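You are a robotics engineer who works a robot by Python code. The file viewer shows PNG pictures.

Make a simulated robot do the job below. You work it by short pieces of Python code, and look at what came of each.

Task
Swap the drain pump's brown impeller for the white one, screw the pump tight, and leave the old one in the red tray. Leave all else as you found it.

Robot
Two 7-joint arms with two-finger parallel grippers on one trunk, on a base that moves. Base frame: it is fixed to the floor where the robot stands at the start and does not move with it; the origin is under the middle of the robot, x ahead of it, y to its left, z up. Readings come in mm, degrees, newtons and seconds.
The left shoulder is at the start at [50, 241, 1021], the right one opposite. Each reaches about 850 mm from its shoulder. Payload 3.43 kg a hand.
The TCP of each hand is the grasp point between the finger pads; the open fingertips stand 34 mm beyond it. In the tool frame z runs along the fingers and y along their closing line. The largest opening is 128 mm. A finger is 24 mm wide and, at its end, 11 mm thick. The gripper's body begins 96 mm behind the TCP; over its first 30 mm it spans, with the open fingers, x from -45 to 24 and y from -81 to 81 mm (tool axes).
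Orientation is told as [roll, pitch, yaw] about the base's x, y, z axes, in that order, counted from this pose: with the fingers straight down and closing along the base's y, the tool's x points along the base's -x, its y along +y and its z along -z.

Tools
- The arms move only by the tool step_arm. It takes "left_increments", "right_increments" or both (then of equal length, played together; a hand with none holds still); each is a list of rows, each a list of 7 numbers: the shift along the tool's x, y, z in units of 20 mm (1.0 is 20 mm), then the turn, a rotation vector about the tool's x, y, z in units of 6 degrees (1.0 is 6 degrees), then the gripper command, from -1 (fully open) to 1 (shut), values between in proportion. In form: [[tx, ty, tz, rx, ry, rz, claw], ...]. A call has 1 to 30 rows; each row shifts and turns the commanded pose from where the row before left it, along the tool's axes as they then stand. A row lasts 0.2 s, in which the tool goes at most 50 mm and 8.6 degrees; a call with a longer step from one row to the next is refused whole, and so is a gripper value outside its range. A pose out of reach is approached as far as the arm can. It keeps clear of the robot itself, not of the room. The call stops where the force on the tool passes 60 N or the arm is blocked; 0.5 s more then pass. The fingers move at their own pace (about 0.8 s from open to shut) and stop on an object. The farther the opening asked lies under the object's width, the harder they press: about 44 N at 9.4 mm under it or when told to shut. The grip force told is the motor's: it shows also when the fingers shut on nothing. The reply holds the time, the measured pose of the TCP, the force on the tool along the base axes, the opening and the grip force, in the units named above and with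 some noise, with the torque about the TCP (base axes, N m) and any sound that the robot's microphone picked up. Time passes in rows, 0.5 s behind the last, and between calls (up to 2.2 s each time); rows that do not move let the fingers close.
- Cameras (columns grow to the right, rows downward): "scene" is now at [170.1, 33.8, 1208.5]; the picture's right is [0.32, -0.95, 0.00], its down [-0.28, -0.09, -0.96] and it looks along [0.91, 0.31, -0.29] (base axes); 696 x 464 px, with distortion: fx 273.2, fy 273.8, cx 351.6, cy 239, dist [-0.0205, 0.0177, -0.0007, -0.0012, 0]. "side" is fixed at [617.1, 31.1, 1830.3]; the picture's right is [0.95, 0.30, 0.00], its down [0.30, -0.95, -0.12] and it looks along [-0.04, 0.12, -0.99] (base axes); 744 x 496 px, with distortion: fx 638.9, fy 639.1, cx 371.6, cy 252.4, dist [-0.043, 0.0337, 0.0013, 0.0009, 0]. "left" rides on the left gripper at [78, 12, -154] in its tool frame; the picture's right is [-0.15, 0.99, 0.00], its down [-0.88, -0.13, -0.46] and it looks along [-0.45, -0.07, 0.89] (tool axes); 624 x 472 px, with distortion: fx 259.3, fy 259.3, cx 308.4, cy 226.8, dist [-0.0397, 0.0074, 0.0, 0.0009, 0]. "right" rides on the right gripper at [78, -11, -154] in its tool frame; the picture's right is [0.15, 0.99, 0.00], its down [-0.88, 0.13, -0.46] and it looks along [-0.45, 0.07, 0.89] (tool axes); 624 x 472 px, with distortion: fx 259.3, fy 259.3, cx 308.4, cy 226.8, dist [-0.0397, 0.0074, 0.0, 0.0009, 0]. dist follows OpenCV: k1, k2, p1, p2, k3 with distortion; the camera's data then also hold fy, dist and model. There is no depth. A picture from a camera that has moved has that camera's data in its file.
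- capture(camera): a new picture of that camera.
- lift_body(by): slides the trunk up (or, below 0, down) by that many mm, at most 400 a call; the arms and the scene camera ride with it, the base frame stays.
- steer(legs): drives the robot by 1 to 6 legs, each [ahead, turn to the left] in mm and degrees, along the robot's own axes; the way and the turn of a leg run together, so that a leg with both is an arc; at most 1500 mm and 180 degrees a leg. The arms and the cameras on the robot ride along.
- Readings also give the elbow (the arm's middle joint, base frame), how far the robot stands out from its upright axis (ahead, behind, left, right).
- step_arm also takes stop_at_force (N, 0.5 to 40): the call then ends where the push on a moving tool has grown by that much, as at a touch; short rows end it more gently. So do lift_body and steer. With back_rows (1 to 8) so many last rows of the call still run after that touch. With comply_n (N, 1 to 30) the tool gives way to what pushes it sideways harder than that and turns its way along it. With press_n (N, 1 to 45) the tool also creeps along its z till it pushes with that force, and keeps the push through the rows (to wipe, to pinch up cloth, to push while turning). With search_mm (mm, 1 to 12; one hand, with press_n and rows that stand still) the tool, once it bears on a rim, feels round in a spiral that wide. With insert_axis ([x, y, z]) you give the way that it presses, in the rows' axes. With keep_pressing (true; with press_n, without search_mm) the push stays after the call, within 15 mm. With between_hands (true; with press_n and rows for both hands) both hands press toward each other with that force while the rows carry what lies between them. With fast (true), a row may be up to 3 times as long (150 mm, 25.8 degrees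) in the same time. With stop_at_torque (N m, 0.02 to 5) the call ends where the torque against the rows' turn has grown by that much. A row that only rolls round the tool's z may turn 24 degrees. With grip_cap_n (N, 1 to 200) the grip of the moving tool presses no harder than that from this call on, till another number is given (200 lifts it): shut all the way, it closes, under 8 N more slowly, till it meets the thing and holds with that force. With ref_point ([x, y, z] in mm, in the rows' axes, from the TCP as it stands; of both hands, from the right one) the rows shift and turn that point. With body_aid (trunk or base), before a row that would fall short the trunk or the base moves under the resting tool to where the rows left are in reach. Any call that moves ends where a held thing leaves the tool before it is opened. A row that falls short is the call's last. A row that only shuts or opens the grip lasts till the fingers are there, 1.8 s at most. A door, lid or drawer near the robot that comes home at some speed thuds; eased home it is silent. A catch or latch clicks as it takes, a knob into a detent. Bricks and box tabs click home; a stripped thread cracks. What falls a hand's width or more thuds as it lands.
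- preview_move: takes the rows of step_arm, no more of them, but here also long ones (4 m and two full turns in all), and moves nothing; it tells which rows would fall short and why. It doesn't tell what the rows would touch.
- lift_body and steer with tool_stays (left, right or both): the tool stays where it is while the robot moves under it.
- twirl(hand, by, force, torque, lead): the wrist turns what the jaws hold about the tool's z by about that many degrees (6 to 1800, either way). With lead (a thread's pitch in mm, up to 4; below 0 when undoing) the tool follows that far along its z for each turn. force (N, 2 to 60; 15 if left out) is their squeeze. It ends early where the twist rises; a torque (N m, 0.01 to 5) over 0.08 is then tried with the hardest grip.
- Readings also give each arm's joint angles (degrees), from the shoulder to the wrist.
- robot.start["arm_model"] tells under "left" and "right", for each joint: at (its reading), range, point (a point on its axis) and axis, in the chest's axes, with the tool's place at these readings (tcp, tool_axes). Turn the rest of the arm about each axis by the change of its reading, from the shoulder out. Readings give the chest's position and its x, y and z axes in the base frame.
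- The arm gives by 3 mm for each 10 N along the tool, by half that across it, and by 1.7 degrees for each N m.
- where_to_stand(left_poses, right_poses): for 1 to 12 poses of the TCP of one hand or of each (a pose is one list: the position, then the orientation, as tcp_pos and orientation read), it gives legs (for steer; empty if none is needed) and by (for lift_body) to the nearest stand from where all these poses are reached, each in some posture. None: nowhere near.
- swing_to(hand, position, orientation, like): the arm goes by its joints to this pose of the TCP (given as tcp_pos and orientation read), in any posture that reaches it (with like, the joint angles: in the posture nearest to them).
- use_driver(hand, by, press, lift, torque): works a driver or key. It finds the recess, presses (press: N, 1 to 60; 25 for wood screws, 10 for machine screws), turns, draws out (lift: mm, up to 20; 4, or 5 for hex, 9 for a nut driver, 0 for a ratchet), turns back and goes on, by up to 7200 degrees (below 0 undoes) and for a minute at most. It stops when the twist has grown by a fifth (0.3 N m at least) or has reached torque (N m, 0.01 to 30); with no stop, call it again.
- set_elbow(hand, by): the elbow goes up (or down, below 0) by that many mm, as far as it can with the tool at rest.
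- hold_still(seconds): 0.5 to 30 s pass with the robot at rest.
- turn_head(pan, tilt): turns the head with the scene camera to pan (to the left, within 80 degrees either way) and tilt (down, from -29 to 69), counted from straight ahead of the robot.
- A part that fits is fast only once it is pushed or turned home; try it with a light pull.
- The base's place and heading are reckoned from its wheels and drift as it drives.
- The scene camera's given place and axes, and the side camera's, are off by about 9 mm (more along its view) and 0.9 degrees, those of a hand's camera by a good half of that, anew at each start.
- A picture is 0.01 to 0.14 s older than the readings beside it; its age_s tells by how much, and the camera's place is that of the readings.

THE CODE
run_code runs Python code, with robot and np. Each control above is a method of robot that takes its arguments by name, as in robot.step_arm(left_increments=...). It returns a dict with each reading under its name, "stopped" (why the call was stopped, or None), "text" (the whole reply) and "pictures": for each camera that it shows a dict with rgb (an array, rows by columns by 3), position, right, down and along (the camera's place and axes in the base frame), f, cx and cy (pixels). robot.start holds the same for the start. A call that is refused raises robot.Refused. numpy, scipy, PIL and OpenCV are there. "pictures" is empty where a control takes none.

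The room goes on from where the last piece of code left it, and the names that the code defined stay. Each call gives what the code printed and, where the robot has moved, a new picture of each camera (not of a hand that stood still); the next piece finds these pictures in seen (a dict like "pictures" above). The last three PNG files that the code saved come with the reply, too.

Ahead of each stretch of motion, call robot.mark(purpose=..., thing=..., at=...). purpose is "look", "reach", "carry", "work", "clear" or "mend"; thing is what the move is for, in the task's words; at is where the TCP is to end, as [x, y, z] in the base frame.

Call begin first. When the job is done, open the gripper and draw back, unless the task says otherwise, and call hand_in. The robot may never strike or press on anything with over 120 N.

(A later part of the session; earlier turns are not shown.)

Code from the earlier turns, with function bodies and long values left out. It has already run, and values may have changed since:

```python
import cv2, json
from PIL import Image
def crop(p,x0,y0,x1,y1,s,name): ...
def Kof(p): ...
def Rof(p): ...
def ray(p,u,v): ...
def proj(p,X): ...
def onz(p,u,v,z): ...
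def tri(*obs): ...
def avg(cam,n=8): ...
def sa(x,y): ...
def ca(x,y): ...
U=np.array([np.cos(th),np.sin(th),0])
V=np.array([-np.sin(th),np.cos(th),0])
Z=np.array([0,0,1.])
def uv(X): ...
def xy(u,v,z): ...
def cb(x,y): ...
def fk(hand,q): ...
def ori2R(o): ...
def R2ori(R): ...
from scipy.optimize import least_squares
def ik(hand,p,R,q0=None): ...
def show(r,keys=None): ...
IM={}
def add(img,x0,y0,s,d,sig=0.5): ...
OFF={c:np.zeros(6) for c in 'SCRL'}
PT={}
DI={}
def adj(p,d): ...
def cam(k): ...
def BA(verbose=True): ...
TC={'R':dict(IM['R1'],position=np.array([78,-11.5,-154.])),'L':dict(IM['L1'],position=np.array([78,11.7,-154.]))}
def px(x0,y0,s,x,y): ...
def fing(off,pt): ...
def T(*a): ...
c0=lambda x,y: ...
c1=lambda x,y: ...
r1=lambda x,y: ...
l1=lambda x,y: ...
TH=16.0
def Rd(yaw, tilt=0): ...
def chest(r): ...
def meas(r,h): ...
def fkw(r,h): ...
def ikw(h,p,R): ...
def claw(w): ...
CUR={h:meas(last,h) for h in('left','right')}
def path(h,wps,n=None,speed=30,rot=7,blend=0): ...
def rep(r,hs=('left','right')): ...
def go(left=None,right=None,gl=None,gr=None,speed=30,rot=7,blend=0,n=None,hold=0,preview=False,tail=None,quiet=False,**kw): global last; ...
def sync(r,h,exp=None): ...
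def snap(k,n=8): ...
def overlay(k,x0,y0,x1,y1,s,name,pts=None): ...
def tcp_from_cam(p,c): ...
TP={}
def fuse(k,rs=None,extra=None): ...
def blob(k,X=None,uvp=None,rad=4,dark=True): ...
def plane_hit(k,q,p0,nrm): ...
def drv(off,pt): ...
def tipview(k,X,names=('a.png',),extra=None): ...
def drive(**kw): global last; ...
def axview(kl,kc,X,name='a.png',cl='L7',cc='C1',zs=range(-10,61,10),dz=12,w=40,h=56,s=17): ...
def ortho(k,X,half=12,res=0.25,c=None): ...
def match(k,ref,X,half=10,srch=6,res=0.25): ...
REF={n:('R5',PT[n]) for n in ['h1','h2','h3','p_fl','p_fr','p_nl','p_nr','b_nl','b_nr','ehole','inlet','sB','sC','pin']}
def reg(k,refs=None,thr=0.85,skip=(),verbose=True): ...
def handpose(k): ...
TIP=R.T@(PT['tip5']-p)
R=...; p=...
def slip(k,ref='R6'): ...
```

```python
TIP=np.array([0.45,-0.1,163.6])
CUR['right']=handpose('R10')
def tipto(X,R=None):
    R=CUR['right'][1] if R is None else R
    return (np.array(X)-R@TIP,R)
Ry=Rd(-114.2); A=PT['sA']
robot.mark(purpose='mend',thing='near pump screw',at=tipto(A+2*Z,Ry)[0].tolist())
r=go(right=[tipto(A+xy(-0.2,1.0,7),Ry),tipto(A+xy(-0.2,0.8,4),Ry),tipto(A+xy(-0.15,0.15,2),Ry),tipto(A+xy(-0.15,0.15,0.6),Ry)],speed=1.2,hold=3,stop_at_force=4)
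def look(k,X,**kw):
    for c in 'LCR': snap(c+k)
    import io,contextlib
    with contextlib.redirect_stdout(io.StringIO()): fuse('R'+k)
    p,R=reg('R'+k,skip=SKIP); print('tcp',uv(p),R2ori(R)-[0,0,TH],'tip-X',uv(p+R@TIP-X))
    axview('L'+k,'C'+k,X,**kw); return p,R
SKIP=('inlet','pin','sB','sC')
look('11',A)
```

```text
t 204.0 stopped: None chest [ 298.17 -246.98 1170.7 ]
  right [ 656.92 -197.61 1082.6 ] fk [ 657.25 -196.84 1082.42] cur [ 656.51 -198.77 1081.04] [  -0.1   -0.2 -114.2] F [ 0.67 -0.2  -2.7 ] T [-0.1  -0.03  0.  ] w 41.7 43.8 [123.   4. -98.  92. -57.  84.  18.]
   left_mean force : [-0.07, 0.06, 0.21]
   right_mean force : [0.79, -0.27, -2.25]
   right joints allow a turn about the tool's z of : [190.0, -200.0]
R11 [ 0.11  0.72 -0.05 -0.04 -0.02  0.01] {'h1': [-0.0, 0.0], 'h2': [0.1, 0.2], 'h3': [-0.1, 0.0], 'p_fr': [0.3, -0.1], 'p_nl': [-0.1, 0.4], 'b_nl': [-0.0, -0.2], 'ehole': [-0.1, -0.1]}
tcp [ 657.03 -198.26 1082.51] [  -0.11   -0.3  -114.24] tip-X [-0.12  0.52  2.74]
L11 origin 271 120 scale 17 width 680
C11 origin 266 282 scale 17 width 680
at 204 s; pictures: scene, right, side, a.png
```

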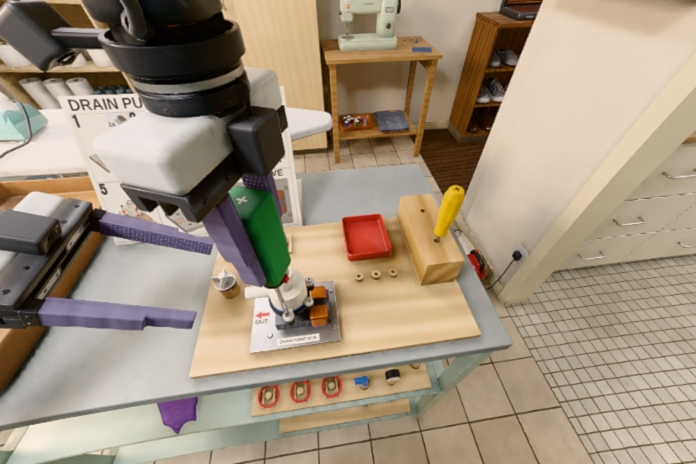

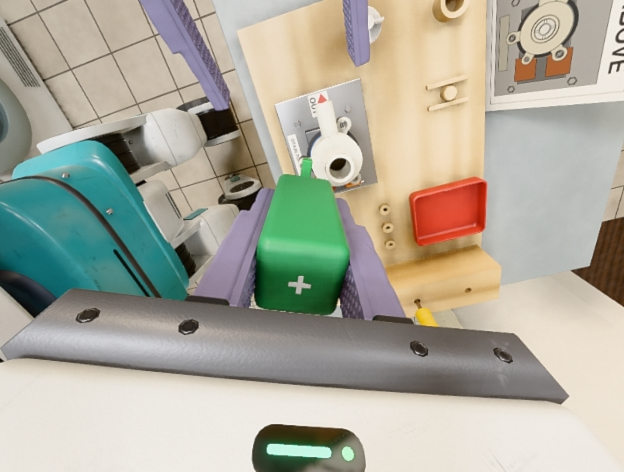

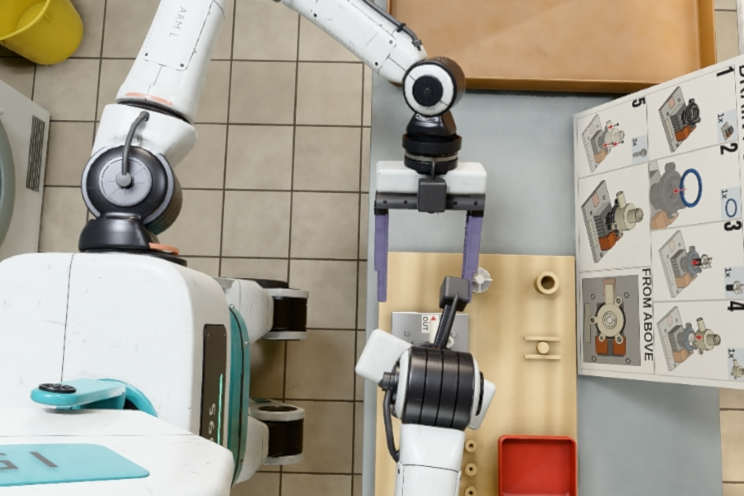

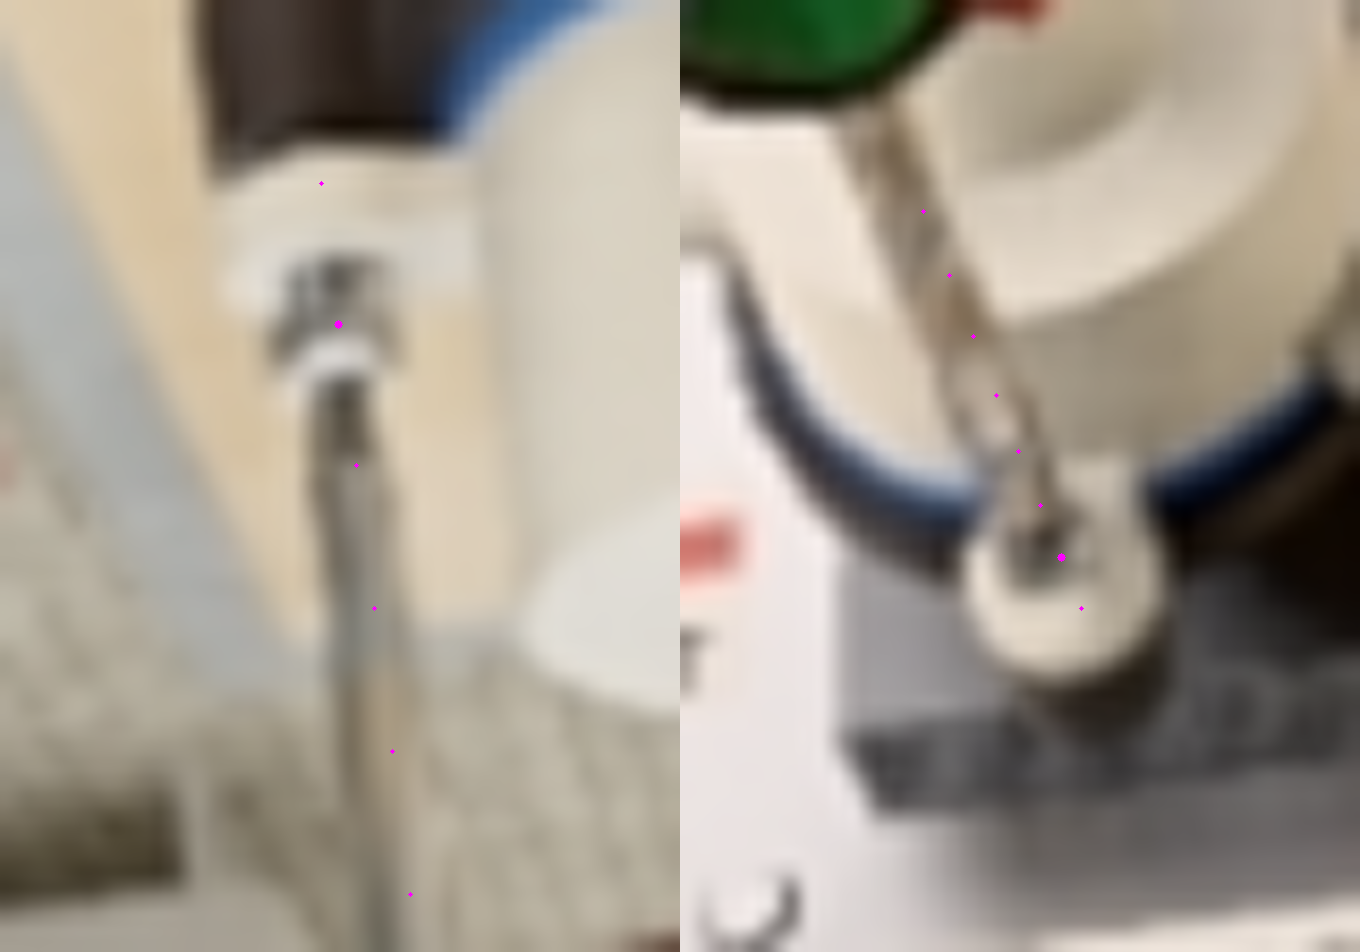

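```python
def rel(h,du,dv,dz,**kw):
    return go(**{h:[(CUR[h][0]+xy(du,dv,dz),None)]},**kw)
r=rel('right',0.45,-1.0,-0.6,n=2,hold=3)
look('12',A,name='b.png')
Tq=uv(r['right_ft_torque'])
if np.hypot(*Tq[:2])<0.07:
    robot.mark(purpose='work',thing='near pump screw',at=(CUR['right'][0]+14*Z).tolist())
    r=rel('right',0,0,12,speed=1.2)
    look('13',A)
```

```text
t 205.1 stopped: None chest [ 298.17 -246.98 1170.7 ]
  right [ 657.32 -198.04 1081.7 ] fk [ 657.08 -196.97 1081.91] cur [ 657.07 -199.25 1080.82] [  -0.2   -0.2 -114.2] F [-0.46  0.55 -1.9 ] T [-0.04 -0.01  0.03] w 41.7 43.7 [123.   4. -98.  92. -57.  84.  18.]
   left_mean force : [-0.3, -0.01, -0.06]
   right_mean force : [0.34, -0.36, -2.13]
   right joints allow a turn about the tool's z of : [190.0, -200.0]
R12 [ 0.03  0.62  0.22 -0.03 -0.04  0.01] {'h1': [-0.2, -0.0], 'h2': [-0.0, 0.1], 'h3': [0.2, -0.0], 'p_fr': [0.4, -0.1], 'p_nl': [0.0, 0.4], 'b_nl': [-0.0, -0.1], 'ehole': [-0.2, -0.0]}
tcp [ 657.27 -198.33 1081.83] [  -0.22   -0.26 -114.21] tip-X [-0.1   0.66  2.05]
L12 origin 271 120 scale 17 width 680
C12 origin 266 282 scale 17 width 680
t 207.8 stopped: None chest [ 298.2  -246.88 1170.7 ]
  right [ 656.02 -198.91 1092.3 ] fk [ 656.59 -198.56 1093.25] cur [ 656.75 -199.15 1092.66] [  -0.2   -0.1 -114.2] F [ 0.16 -1.2  -3.6 ] T [-0.03  0.01  0.  ] w 41.7 44.4 [124.   4. -97.  91. -56.  86.  18.]
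   right joints allow a turn about the tool's z of : [190.0, -200.0]
R13 [ 0.17  0.65  0.04 -0.03 -0.01  0.01] {'h1': [-0.1, 0.1], 'h2': [-0.1, 0.0], 'h3': [0.1, -0.1], 'p_fr': [0.4, 0.0], 'p_nl': [-0.0, 0.4], 'b_nl': [-0.0, -0.2], 'ehole': [-0.1, -0.0]}
tcp [ 656.33 -199.98 1093.4 ] [  -0.24   -0.2  -114.21] tip-X [-1.01 -0.8  13.62]
L13 origin 271 120 scale 17 width 680
C13 origin 266 282 scale 17 width 680
at 208 s; pictures: scene, right, side, b.png, a.png
```

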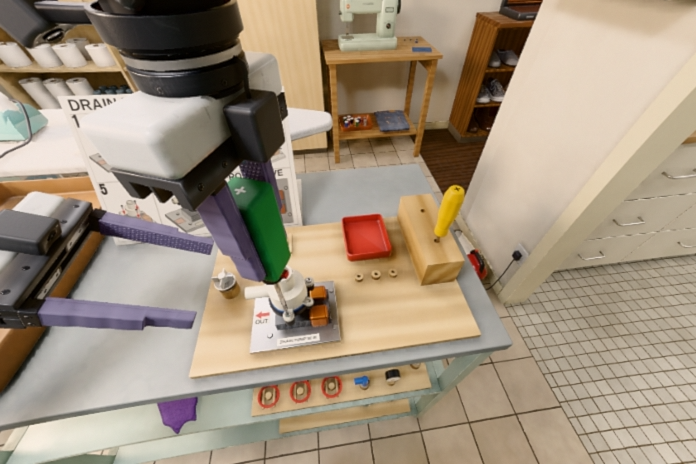

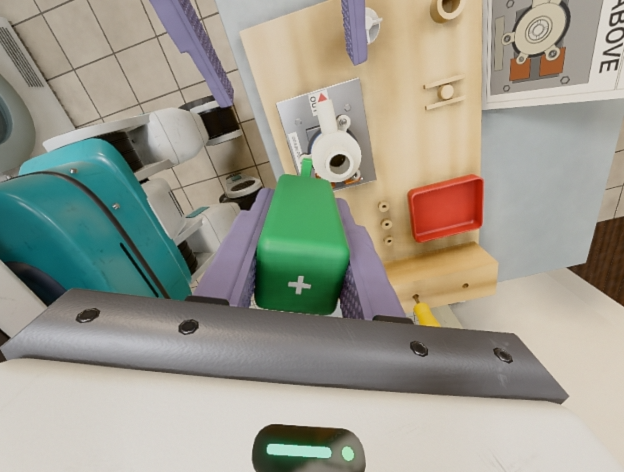

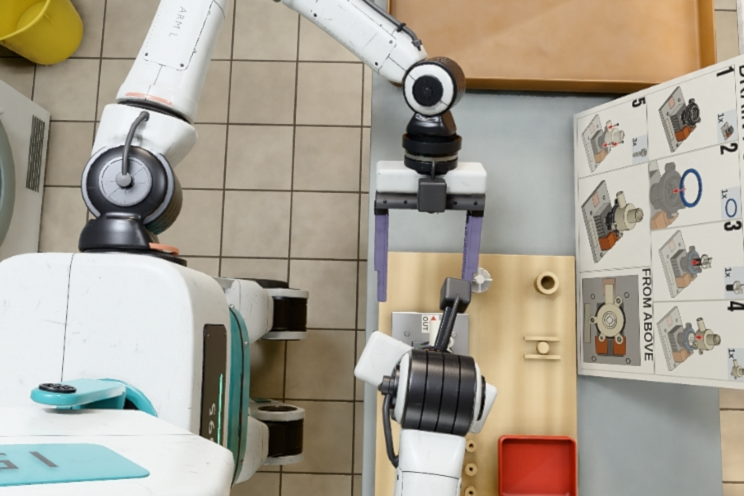

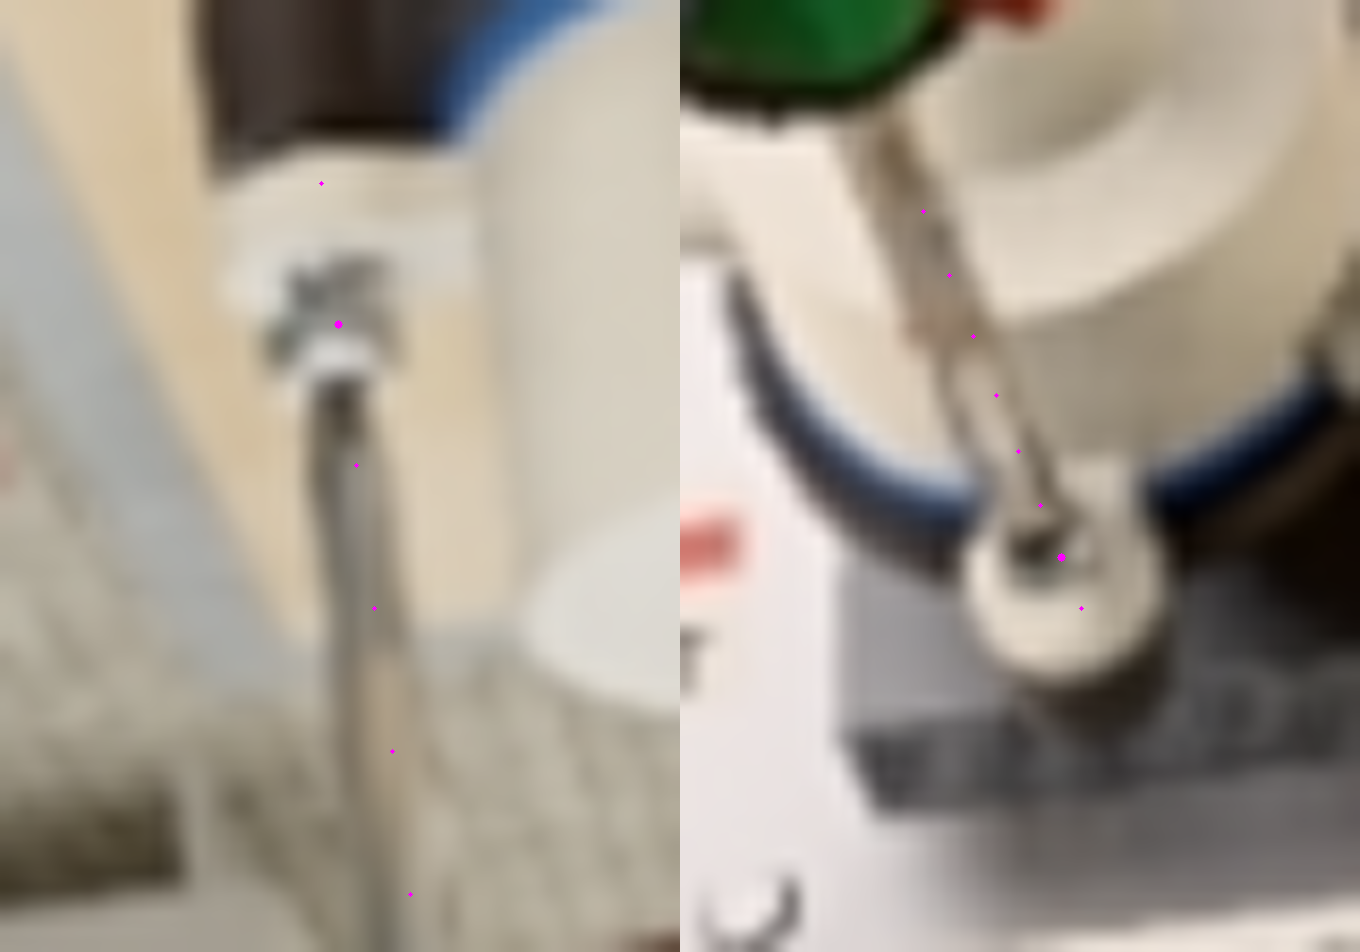

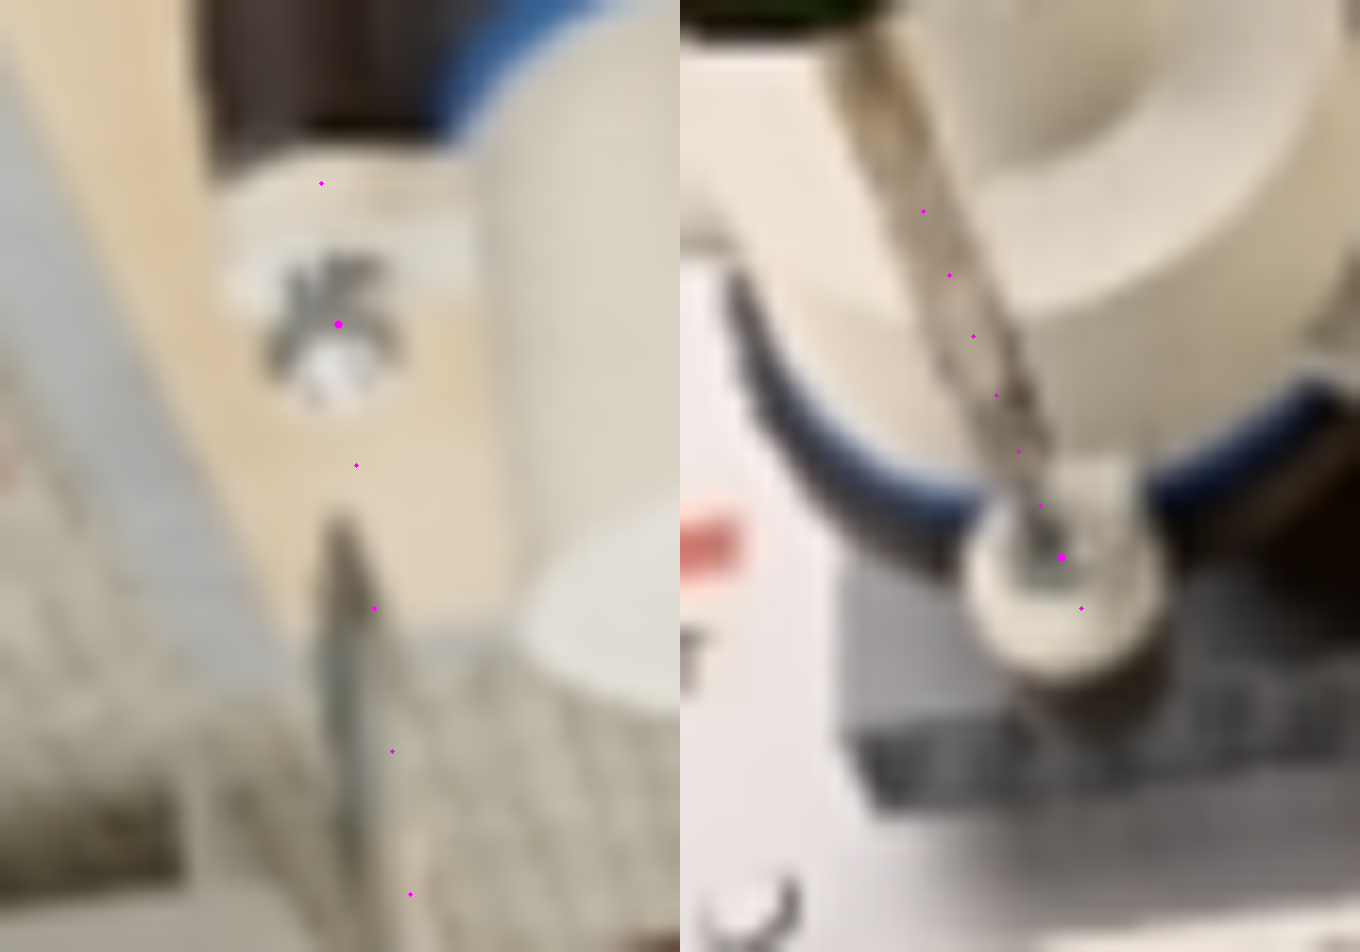

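```python
CUR['right']=handpose('R13')
robot.mark(purpose='mend',thing='near pump screw',at=tipto(A+24*Z)[0].tolist())
r=rel('right',0.2,0.3,-3.5,n=2)
r=drive(by=-360,press=6,lift=20)
look('14',A)
```

```text
t 208.5 stopped: None chest [ 298.2  -246.88 1170.7 ]
  right [ 656.44 -198.2  1090.6 ] fk [ 656.44 -198.08 1090.39] cur [ 656.5  -199.24 1090.11] [  -0.2   -0.2 -114.2] F [-0.31  0.72 -2.1 ] T [-0.05 -0.02  0.01] w 41.7 44.3 [124.   4. -98.  91. -56.  85.  18.]
   right joints allow a turn about the tool's z of : [190.0, -200.0]
t 302.4 stopped: the bit has found no recess chest [ 298.2  -246.88 1170.7 ]
  right [ 658.24 -199.15 1082.7 ] fk [ 657.73 -198.51 1082.61] cur [ 658.24 -199.15 1082.7 ] [  0.    0.1 -48.4] F [-0.66 -0.12 -2.8 ] T [0.07 0.02 0.  ] w 41.7 44.4 [113.   5. -87.  92. -67.  93. -43.]
   turned : 0.0
R14 [ 0.16 -0.07 -0.35  0.01 -0.04  0.09] {'p_nr': [0.1, -0.1], 'b_nr': [-0.2, -0.0], 'arrow': [0.1, 0.1]}
tcp [ 657.76 -198.87 1082.68] [  0.07   0.13 -48.44] tip-X [0.71 0.8  2.91]
L14 origin 271 120 scale 17 width 680
C14 origin 266 282 scale 17 width 680
at 302 s; pictures: scene, right, side, a.png
```

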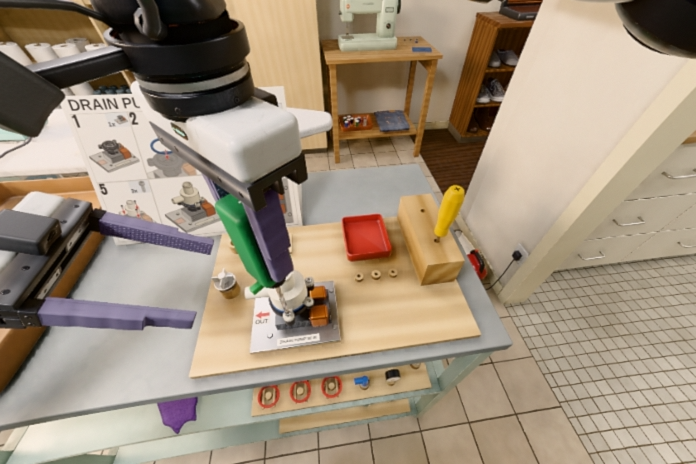

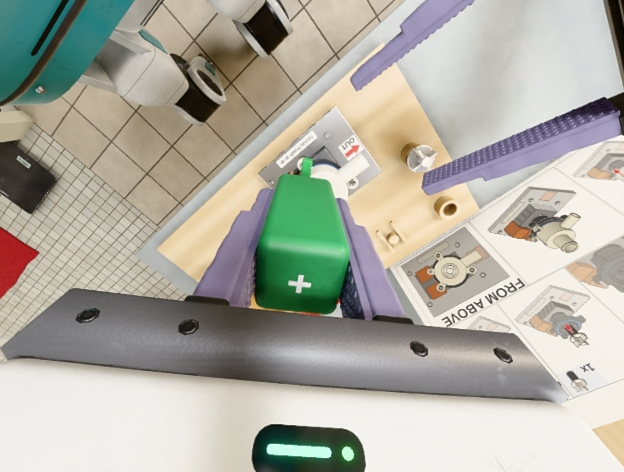

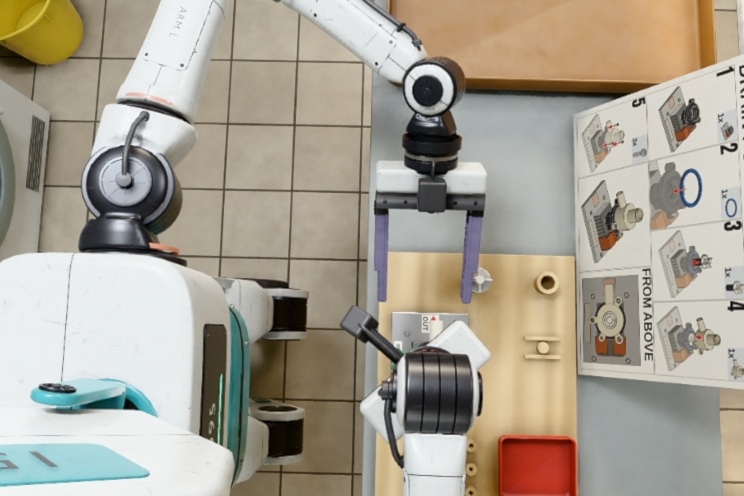

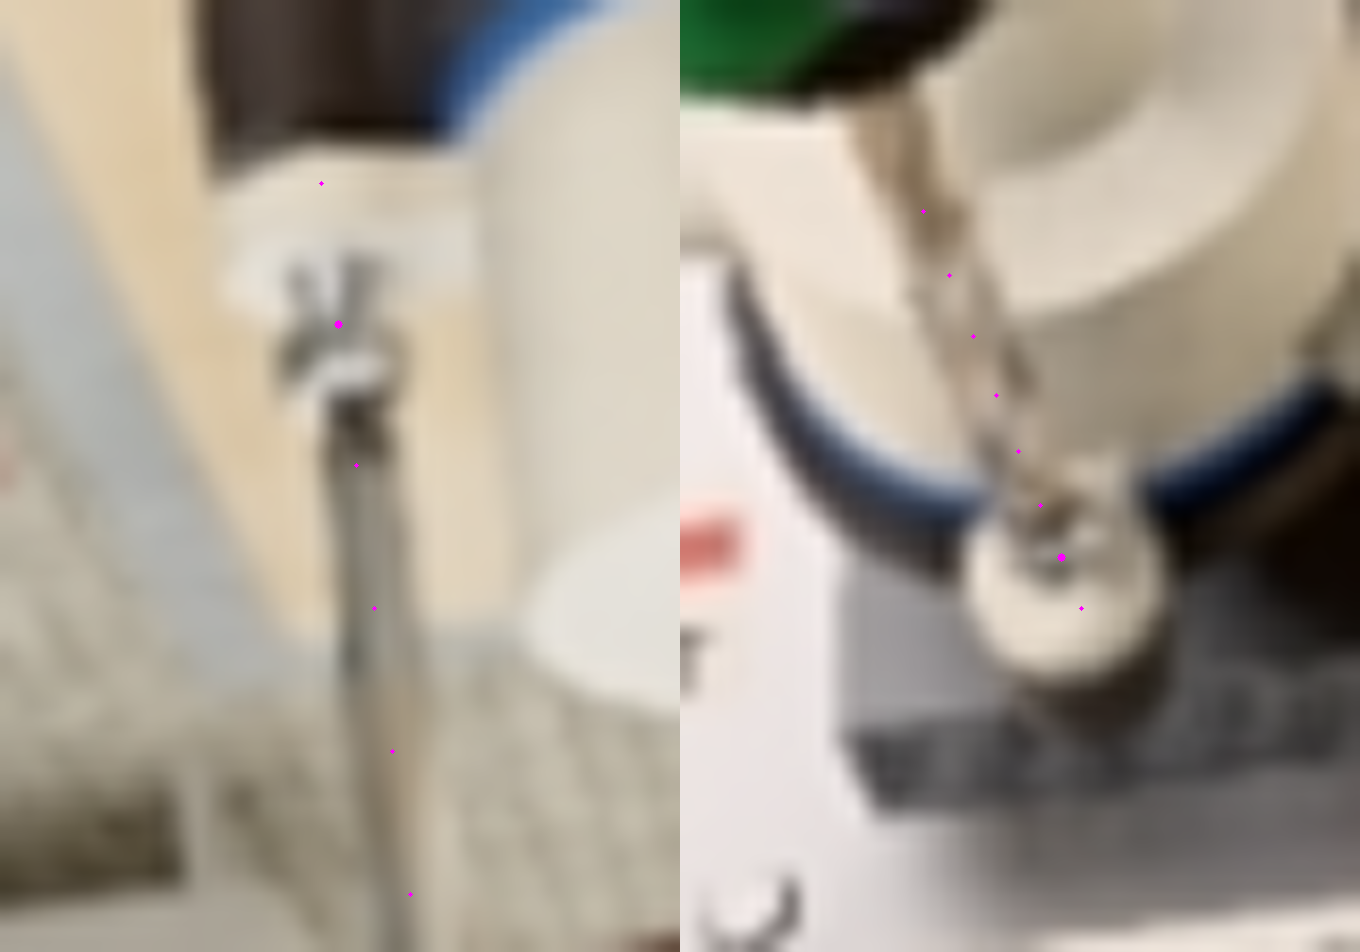

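```python
CUR['right']=handpose('R14')
robot.mark(purpose='clear',thing='near pump screw',at=(CUR['right'][0]+11*Z).tolist())
p=CUR['right'][0]
r=go(right=[(p+xy(0,-1.0,1),None),(p+xy(0,-1.8,5),None),(p+xy(0,-1.8,11),None)],speed=2.5)
look('15',A)
```

```text
t 303.9 stopped: None chest [ 298.29 -246.91 1170.7 ]
  right [ 656.51 -200.41 1094.2 ] fk [ 657.52 -200.52 1094.41] cur [ 657.38 -200.59 1093.84] [  0.    0.1 -48.4] F [-0.15 -0.16 -3.2 ] T [ 0.05  0.03 -0.02] w 41.7 44.1 [114.   5. -86.  92. -66.  95. -43.]
   right joints allow a turn about the tool's z of : [250.0, -130.0]
R15 [-0.07  0.22  0.06 -0.02 -0.03  0.15] {'p_fl': [0.0, 0.3], 'b_nr': [-0.0, -0.2], 'arrow': [-0.0, -0.1]}
tcp [ 657.67 -201.12 1094.11] [  0.08   0.08 -48.49] tip-X [ 0.73 -1.54 14.33]
L15 origin 271 120 scale 17 width 680
C15 origin 266 282 scale 17 width 680
at 304 s; pictures: scene, right, side, a.png
```

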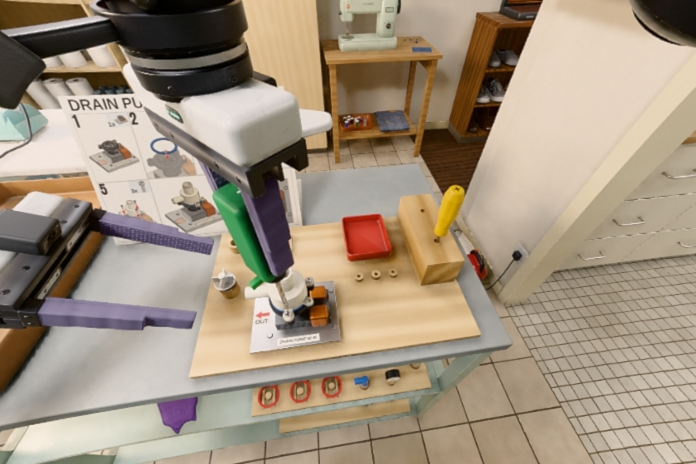

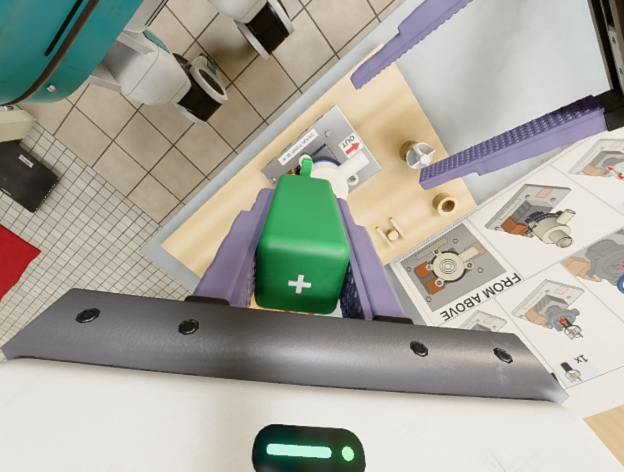

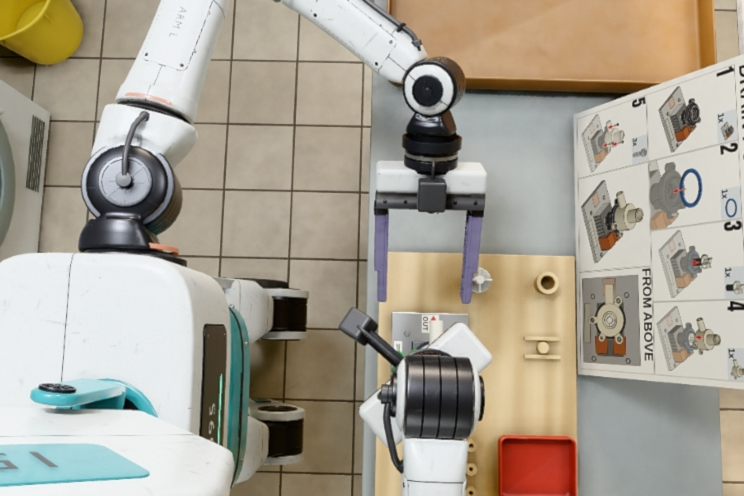

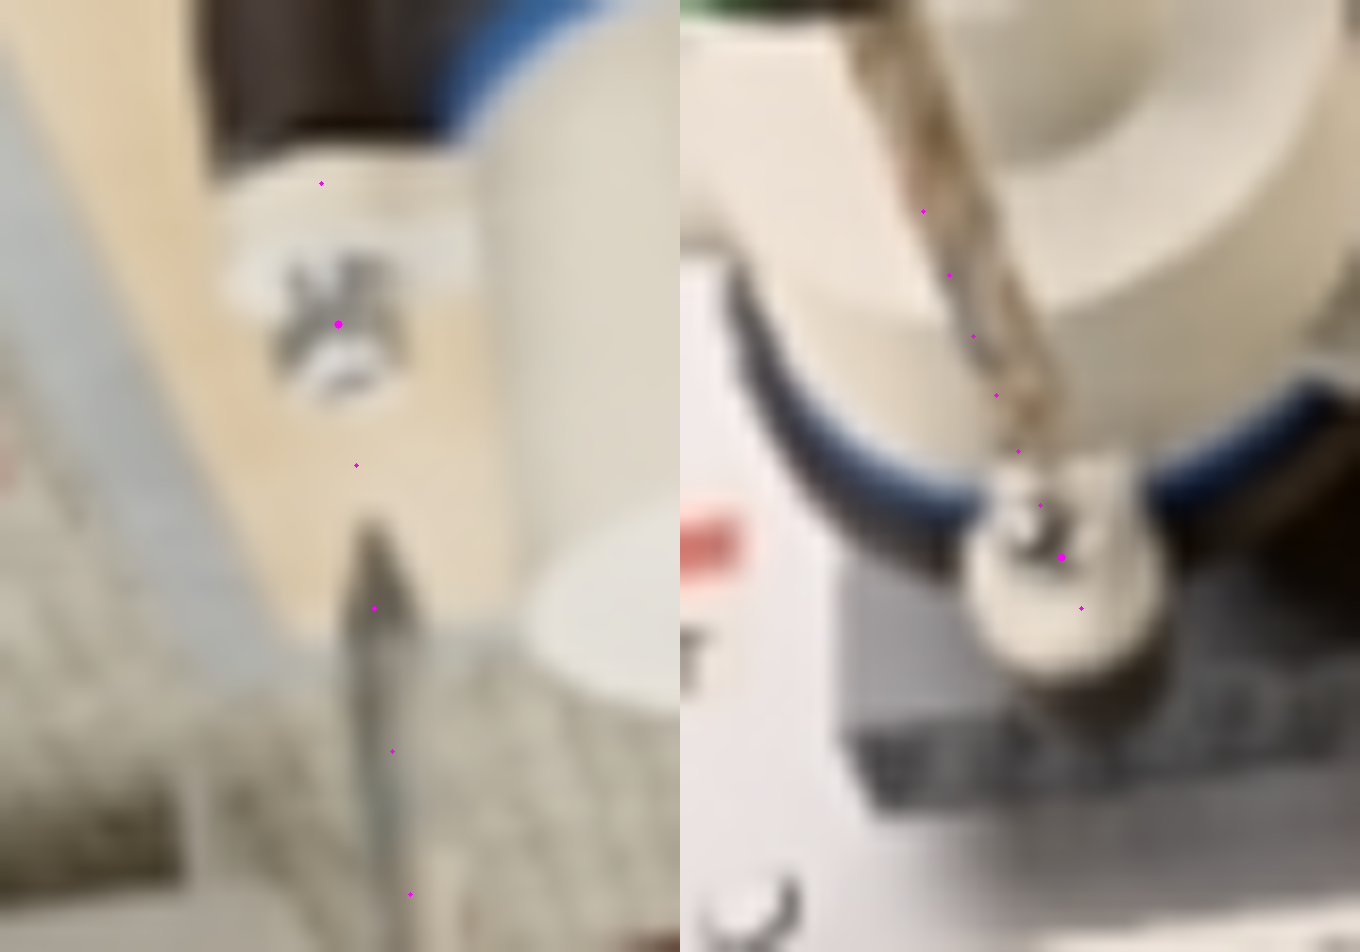

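```python
CUR['right']=handpose('R15'); B=PT['sB']; Cc=PT['sC']; slip('R15')
Ry=Rd(-180)
robot.mark(purpose='reach',thing='far left pump screw',at=tipto(B+5*Z,Ry)[0].tolist())
r=go(right=[tipto(xy(655,-195,952),Rd(-70)),tipto(xy(672,-163,956),Rd(-115)),tipto(xy(700,-157,954),Rd(-155)),tipto(B+xy(1,1,30),Ry),tipto(B+5.5*Z,Ry)],speed=12,rot=8,blend=1)
look('16',B)
```

```text
slip px [[0.1, -1.22], [-0.55, 0.23], [3.16, -0.98]]
t 308.4 stopped: None chest [ 298.2  -246.88 1171.1 ]
  right [ 713.52 -167.73 1085.7 ] fk [ 713.77 -166.4  1085.98] cur [ 713.44 -166.93 1085.52] [  -0.3   -0.2 -179.7] F [ 0.16 -0.15 -3.5 ] T [-0.01 -0.02 -0.04] w 41.7 43.7 [ 124.   -5. -106.   74.  -52.   84.   72.]
   right joints allow a turn about the tool's z of : [110.0, -250.0]
R16 [ 0.92  0.25  0.15 -0.02  0.09  0.15] {'h1': [0.2, -0.1], 'h2': [0.1, -0.1], 'h3': [-0.0, -0.1], 'p_fl': [-0.2, -0.2], 'p_fr': [0.3, 0.5], 'p_nr': [-0.6, 0.6], 'b_nl': [0.0, -0.2], 'b_nr': [-0.0, 0.1], 'ehole': [-0.1, -0.0], 'arrow': [-0.2, -0.4], 'impd': [0.4, 0.5]}
tcp [ 713.45 -168.36 1085.42] [  -0.12   -0.08 -179.88] tip-X [-0.16 -1.42  5.48]
L16 origin 322 101 scale 17 width 680
C16 origin 245 252 scale 17 width 680
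at 308 s; pictures: scene, right, side, a.png
```

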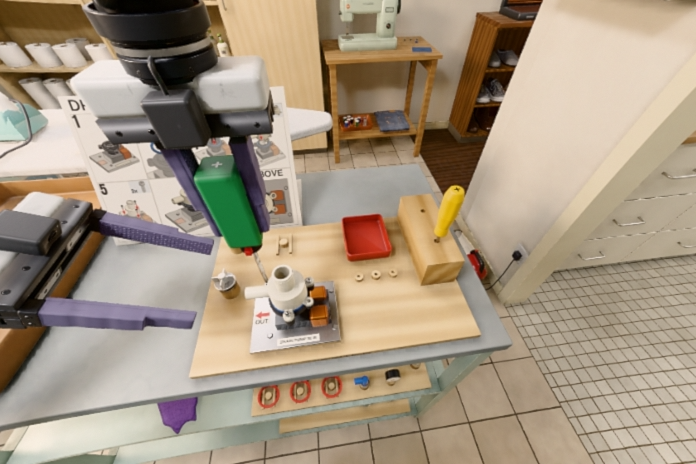

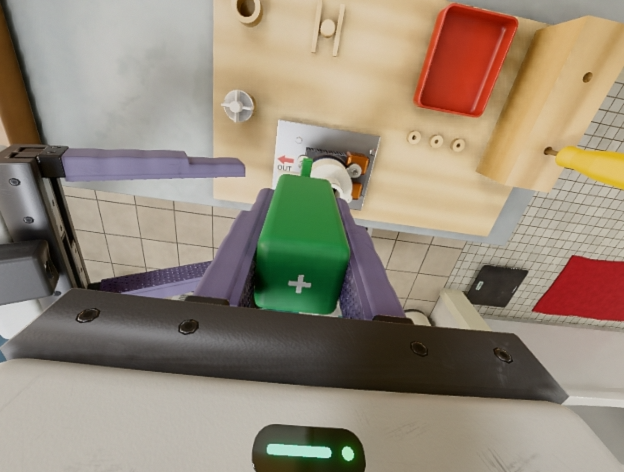

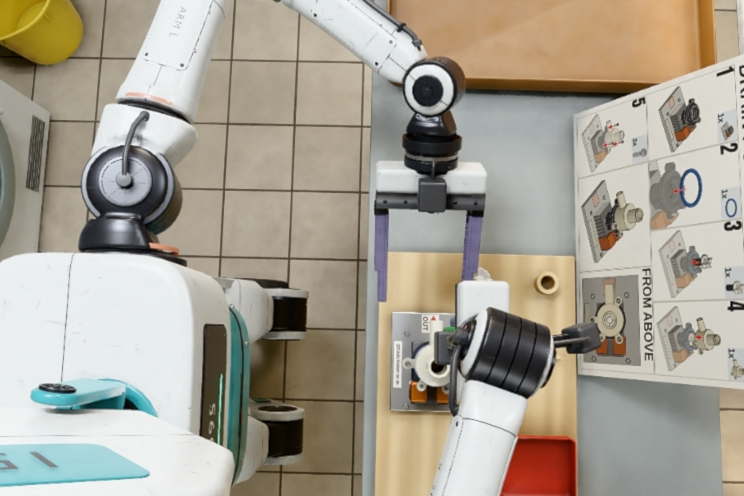

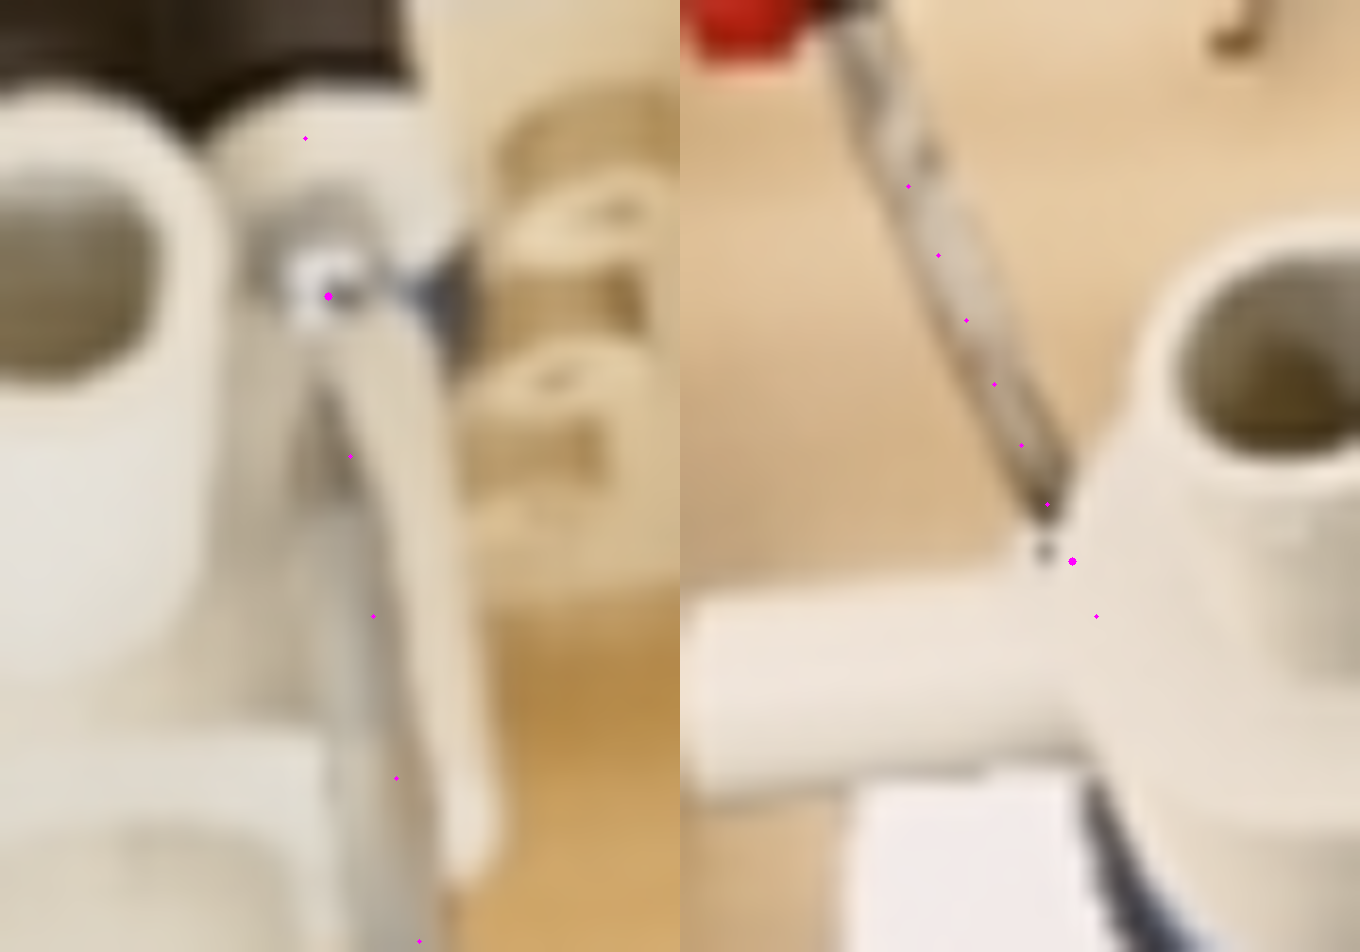

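```python
TIP=np.array([-0.3,-0.1,163.6])
CUR['right']=handpose('R16')
robot.mark(purpose='work',thing='far left pump screw',at=tipto(B-2*Z)[0].tolist())
r=go(right=[tipto(B+xy(0,0.2,2.5)),tipto(B+xy(0,0.2,-4))],speed=1.5,hold=3,stop_at_force=4)
look('17',B)
```

```text
t 310.5 stopped: stopped in row 8 (right hand): the force on the tool changed by as much as was asked; the commanded pose now lies on the row's line, as far along as the tool got chest [ 298.07 -246.95 1171.1 ]
  right [ 713.72 -165.29 1078.6 ] fk [ 714.49 -164.1  1078.57] cur [ 713.72 -165.29 1078.6 ] [   0.4    0.  -179.8] F [ 0.55 -0.27 -1.7 ] T [-0.1   0.04  0.04] w 41.7 43.7 [ 124.   -6. -106.   73.  -52.   84.   72.]
   right joints allow a turn about the tool's z of : [110.0, -250.0]
   stopped in row 8 (right hand) : the force on the tool changed by as much as was asked; the commanded pose now lies on the row's line, as far along as the tool got
R17 [ 0.42  0.13 -0.26 -0.03  0.    0.1 ] {'h1': [0.1, -0.2], 'h2': [0.1, -0.1], 'h3': [0.1, -0.1], 'p_fl': [-0.1, -0.5], 'p_fr': [0.3, 0.5], 'p_nr': [-0.8, 0.4], 'b_nl': [-0.3, -0.0], 'b_nr': [-0.0, 0.2], 'ehole': [-0.1, -0.1], 'arrow': [-0.1, -0.4], 'impd': [0.6, 0.9]}
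tcp [ 714.24 -165.35 1078.83] [   0.53   -0.12 -179.81] tip-X [-0.28 -0.27 -1.1 ]
L17 origin 322 101 scale 17 width 680
C17 origin 245 252 scale 17 width 680
at 310 s; pictures: scene, right, side, a.png
```

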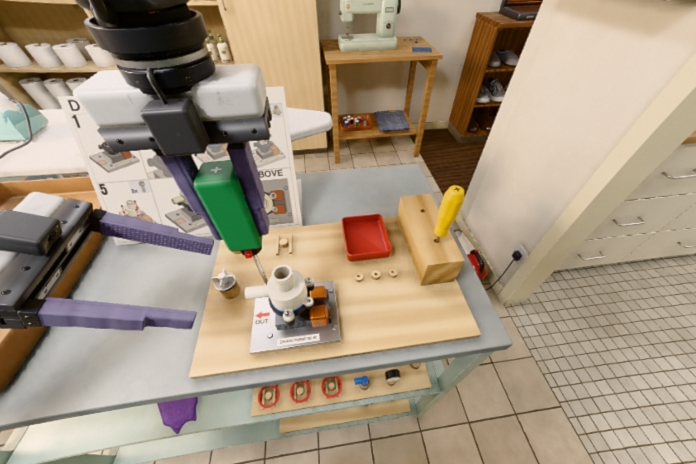

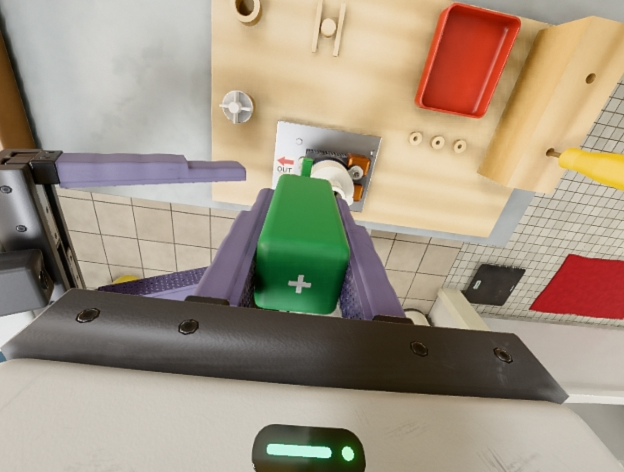

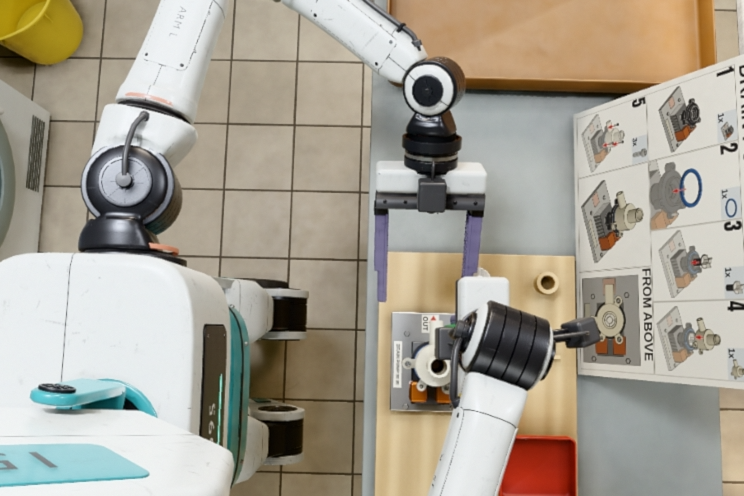

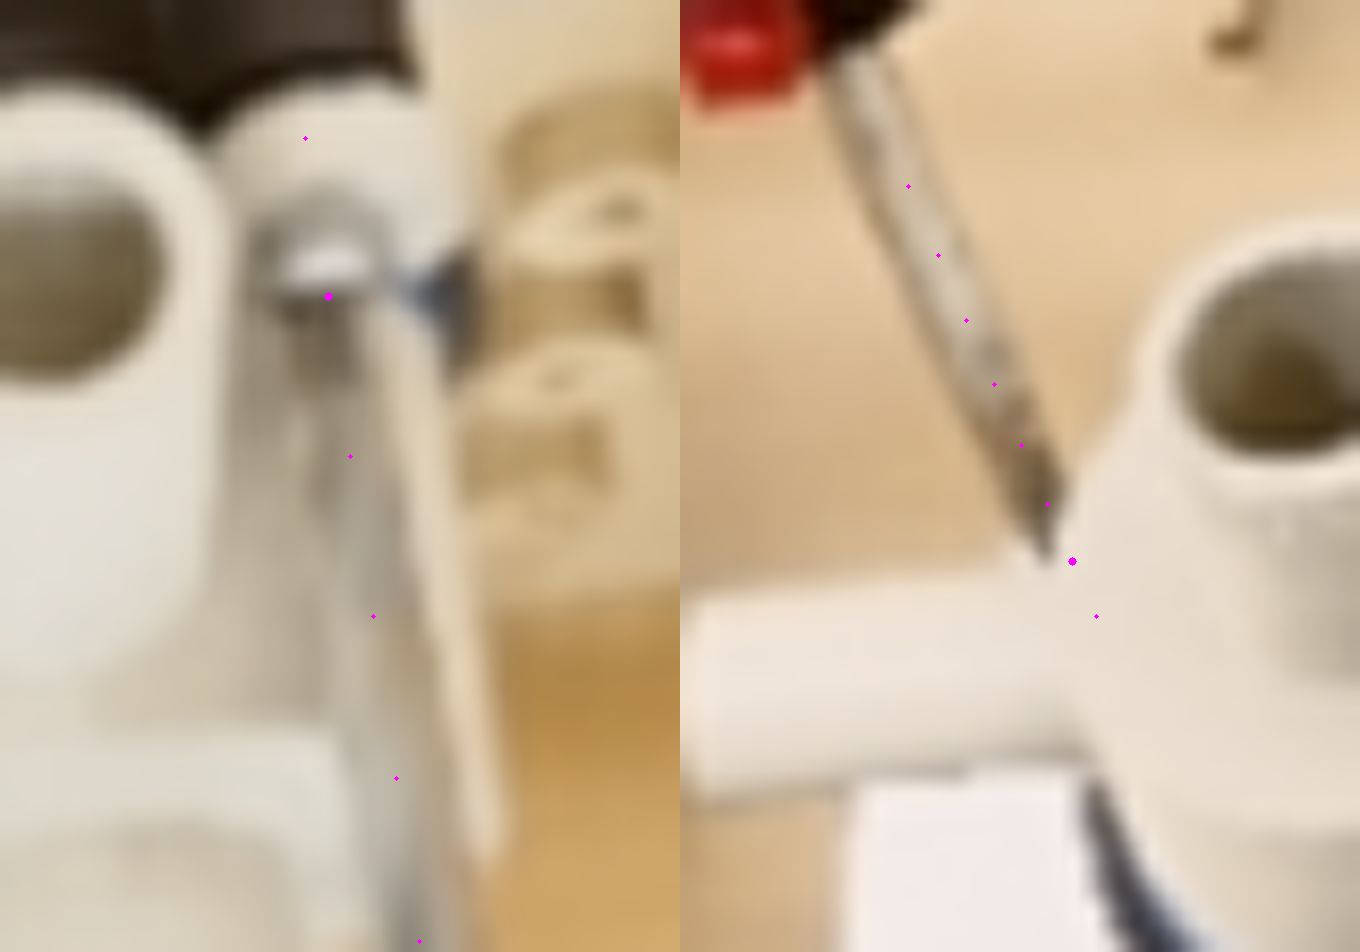

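```python
CUR['right']=handpose('R17')
r=rel('right',0,-0.7,0,n=1,hold=11,press_n=16)
look('18',B)
```

```text
t 313.1 stopped: None chest [ 297.55 -248.36 1171.9 ]
  right [ 713.51 -165.65 1082.6 ] fk [ 714.21 -166.74 1083.61] cur [ 713.51 -165.65 1082.6 ] [   0.     0.  -180.1] F [-0.59 -2.33 15.1 ] T [-0.22  0.11 -0.02] w 41.7 43.6 [ 124.   -5. -106.   74.  -52.   84.   72.]
   left_mean force : [-0.02, 0.12, 0.19]
   right_mean force : [-0.58, -1.83, 14.3]
   right joints allow a turn about the tool's z of : [110.0, -250.0]
R18 [ 0.37  0.18  0.32 -0.01  0.02  0.05] {'h1': [0.0, -0.2], 'h2': [0.2, -0.1], 'h3': [0.1, -0.1], 'p_fl': [-0.1, -0.2], 'p_fr': [0.2, 0.6], 'p_nr': [-0.6, 0.2], 'b_nl': [-0.1, -0.1], 'b_nr': [-0.0, 0.1], 'ehole': [-0.1, -0.0], 'arrow': [-0.1, -0.3], 'impd': [0.4, 1.0]}
tcp [ 713.93 -166.54 1082.48] [  -0.06    0.06 -180.17] tip-X [-0.05  0.22  2.54]
L18 origin 322 101 scale 17 width 680
C18 origin 245 252 scale 17 width 680
at 314 s; pictures: scene, right, side, a.png
```

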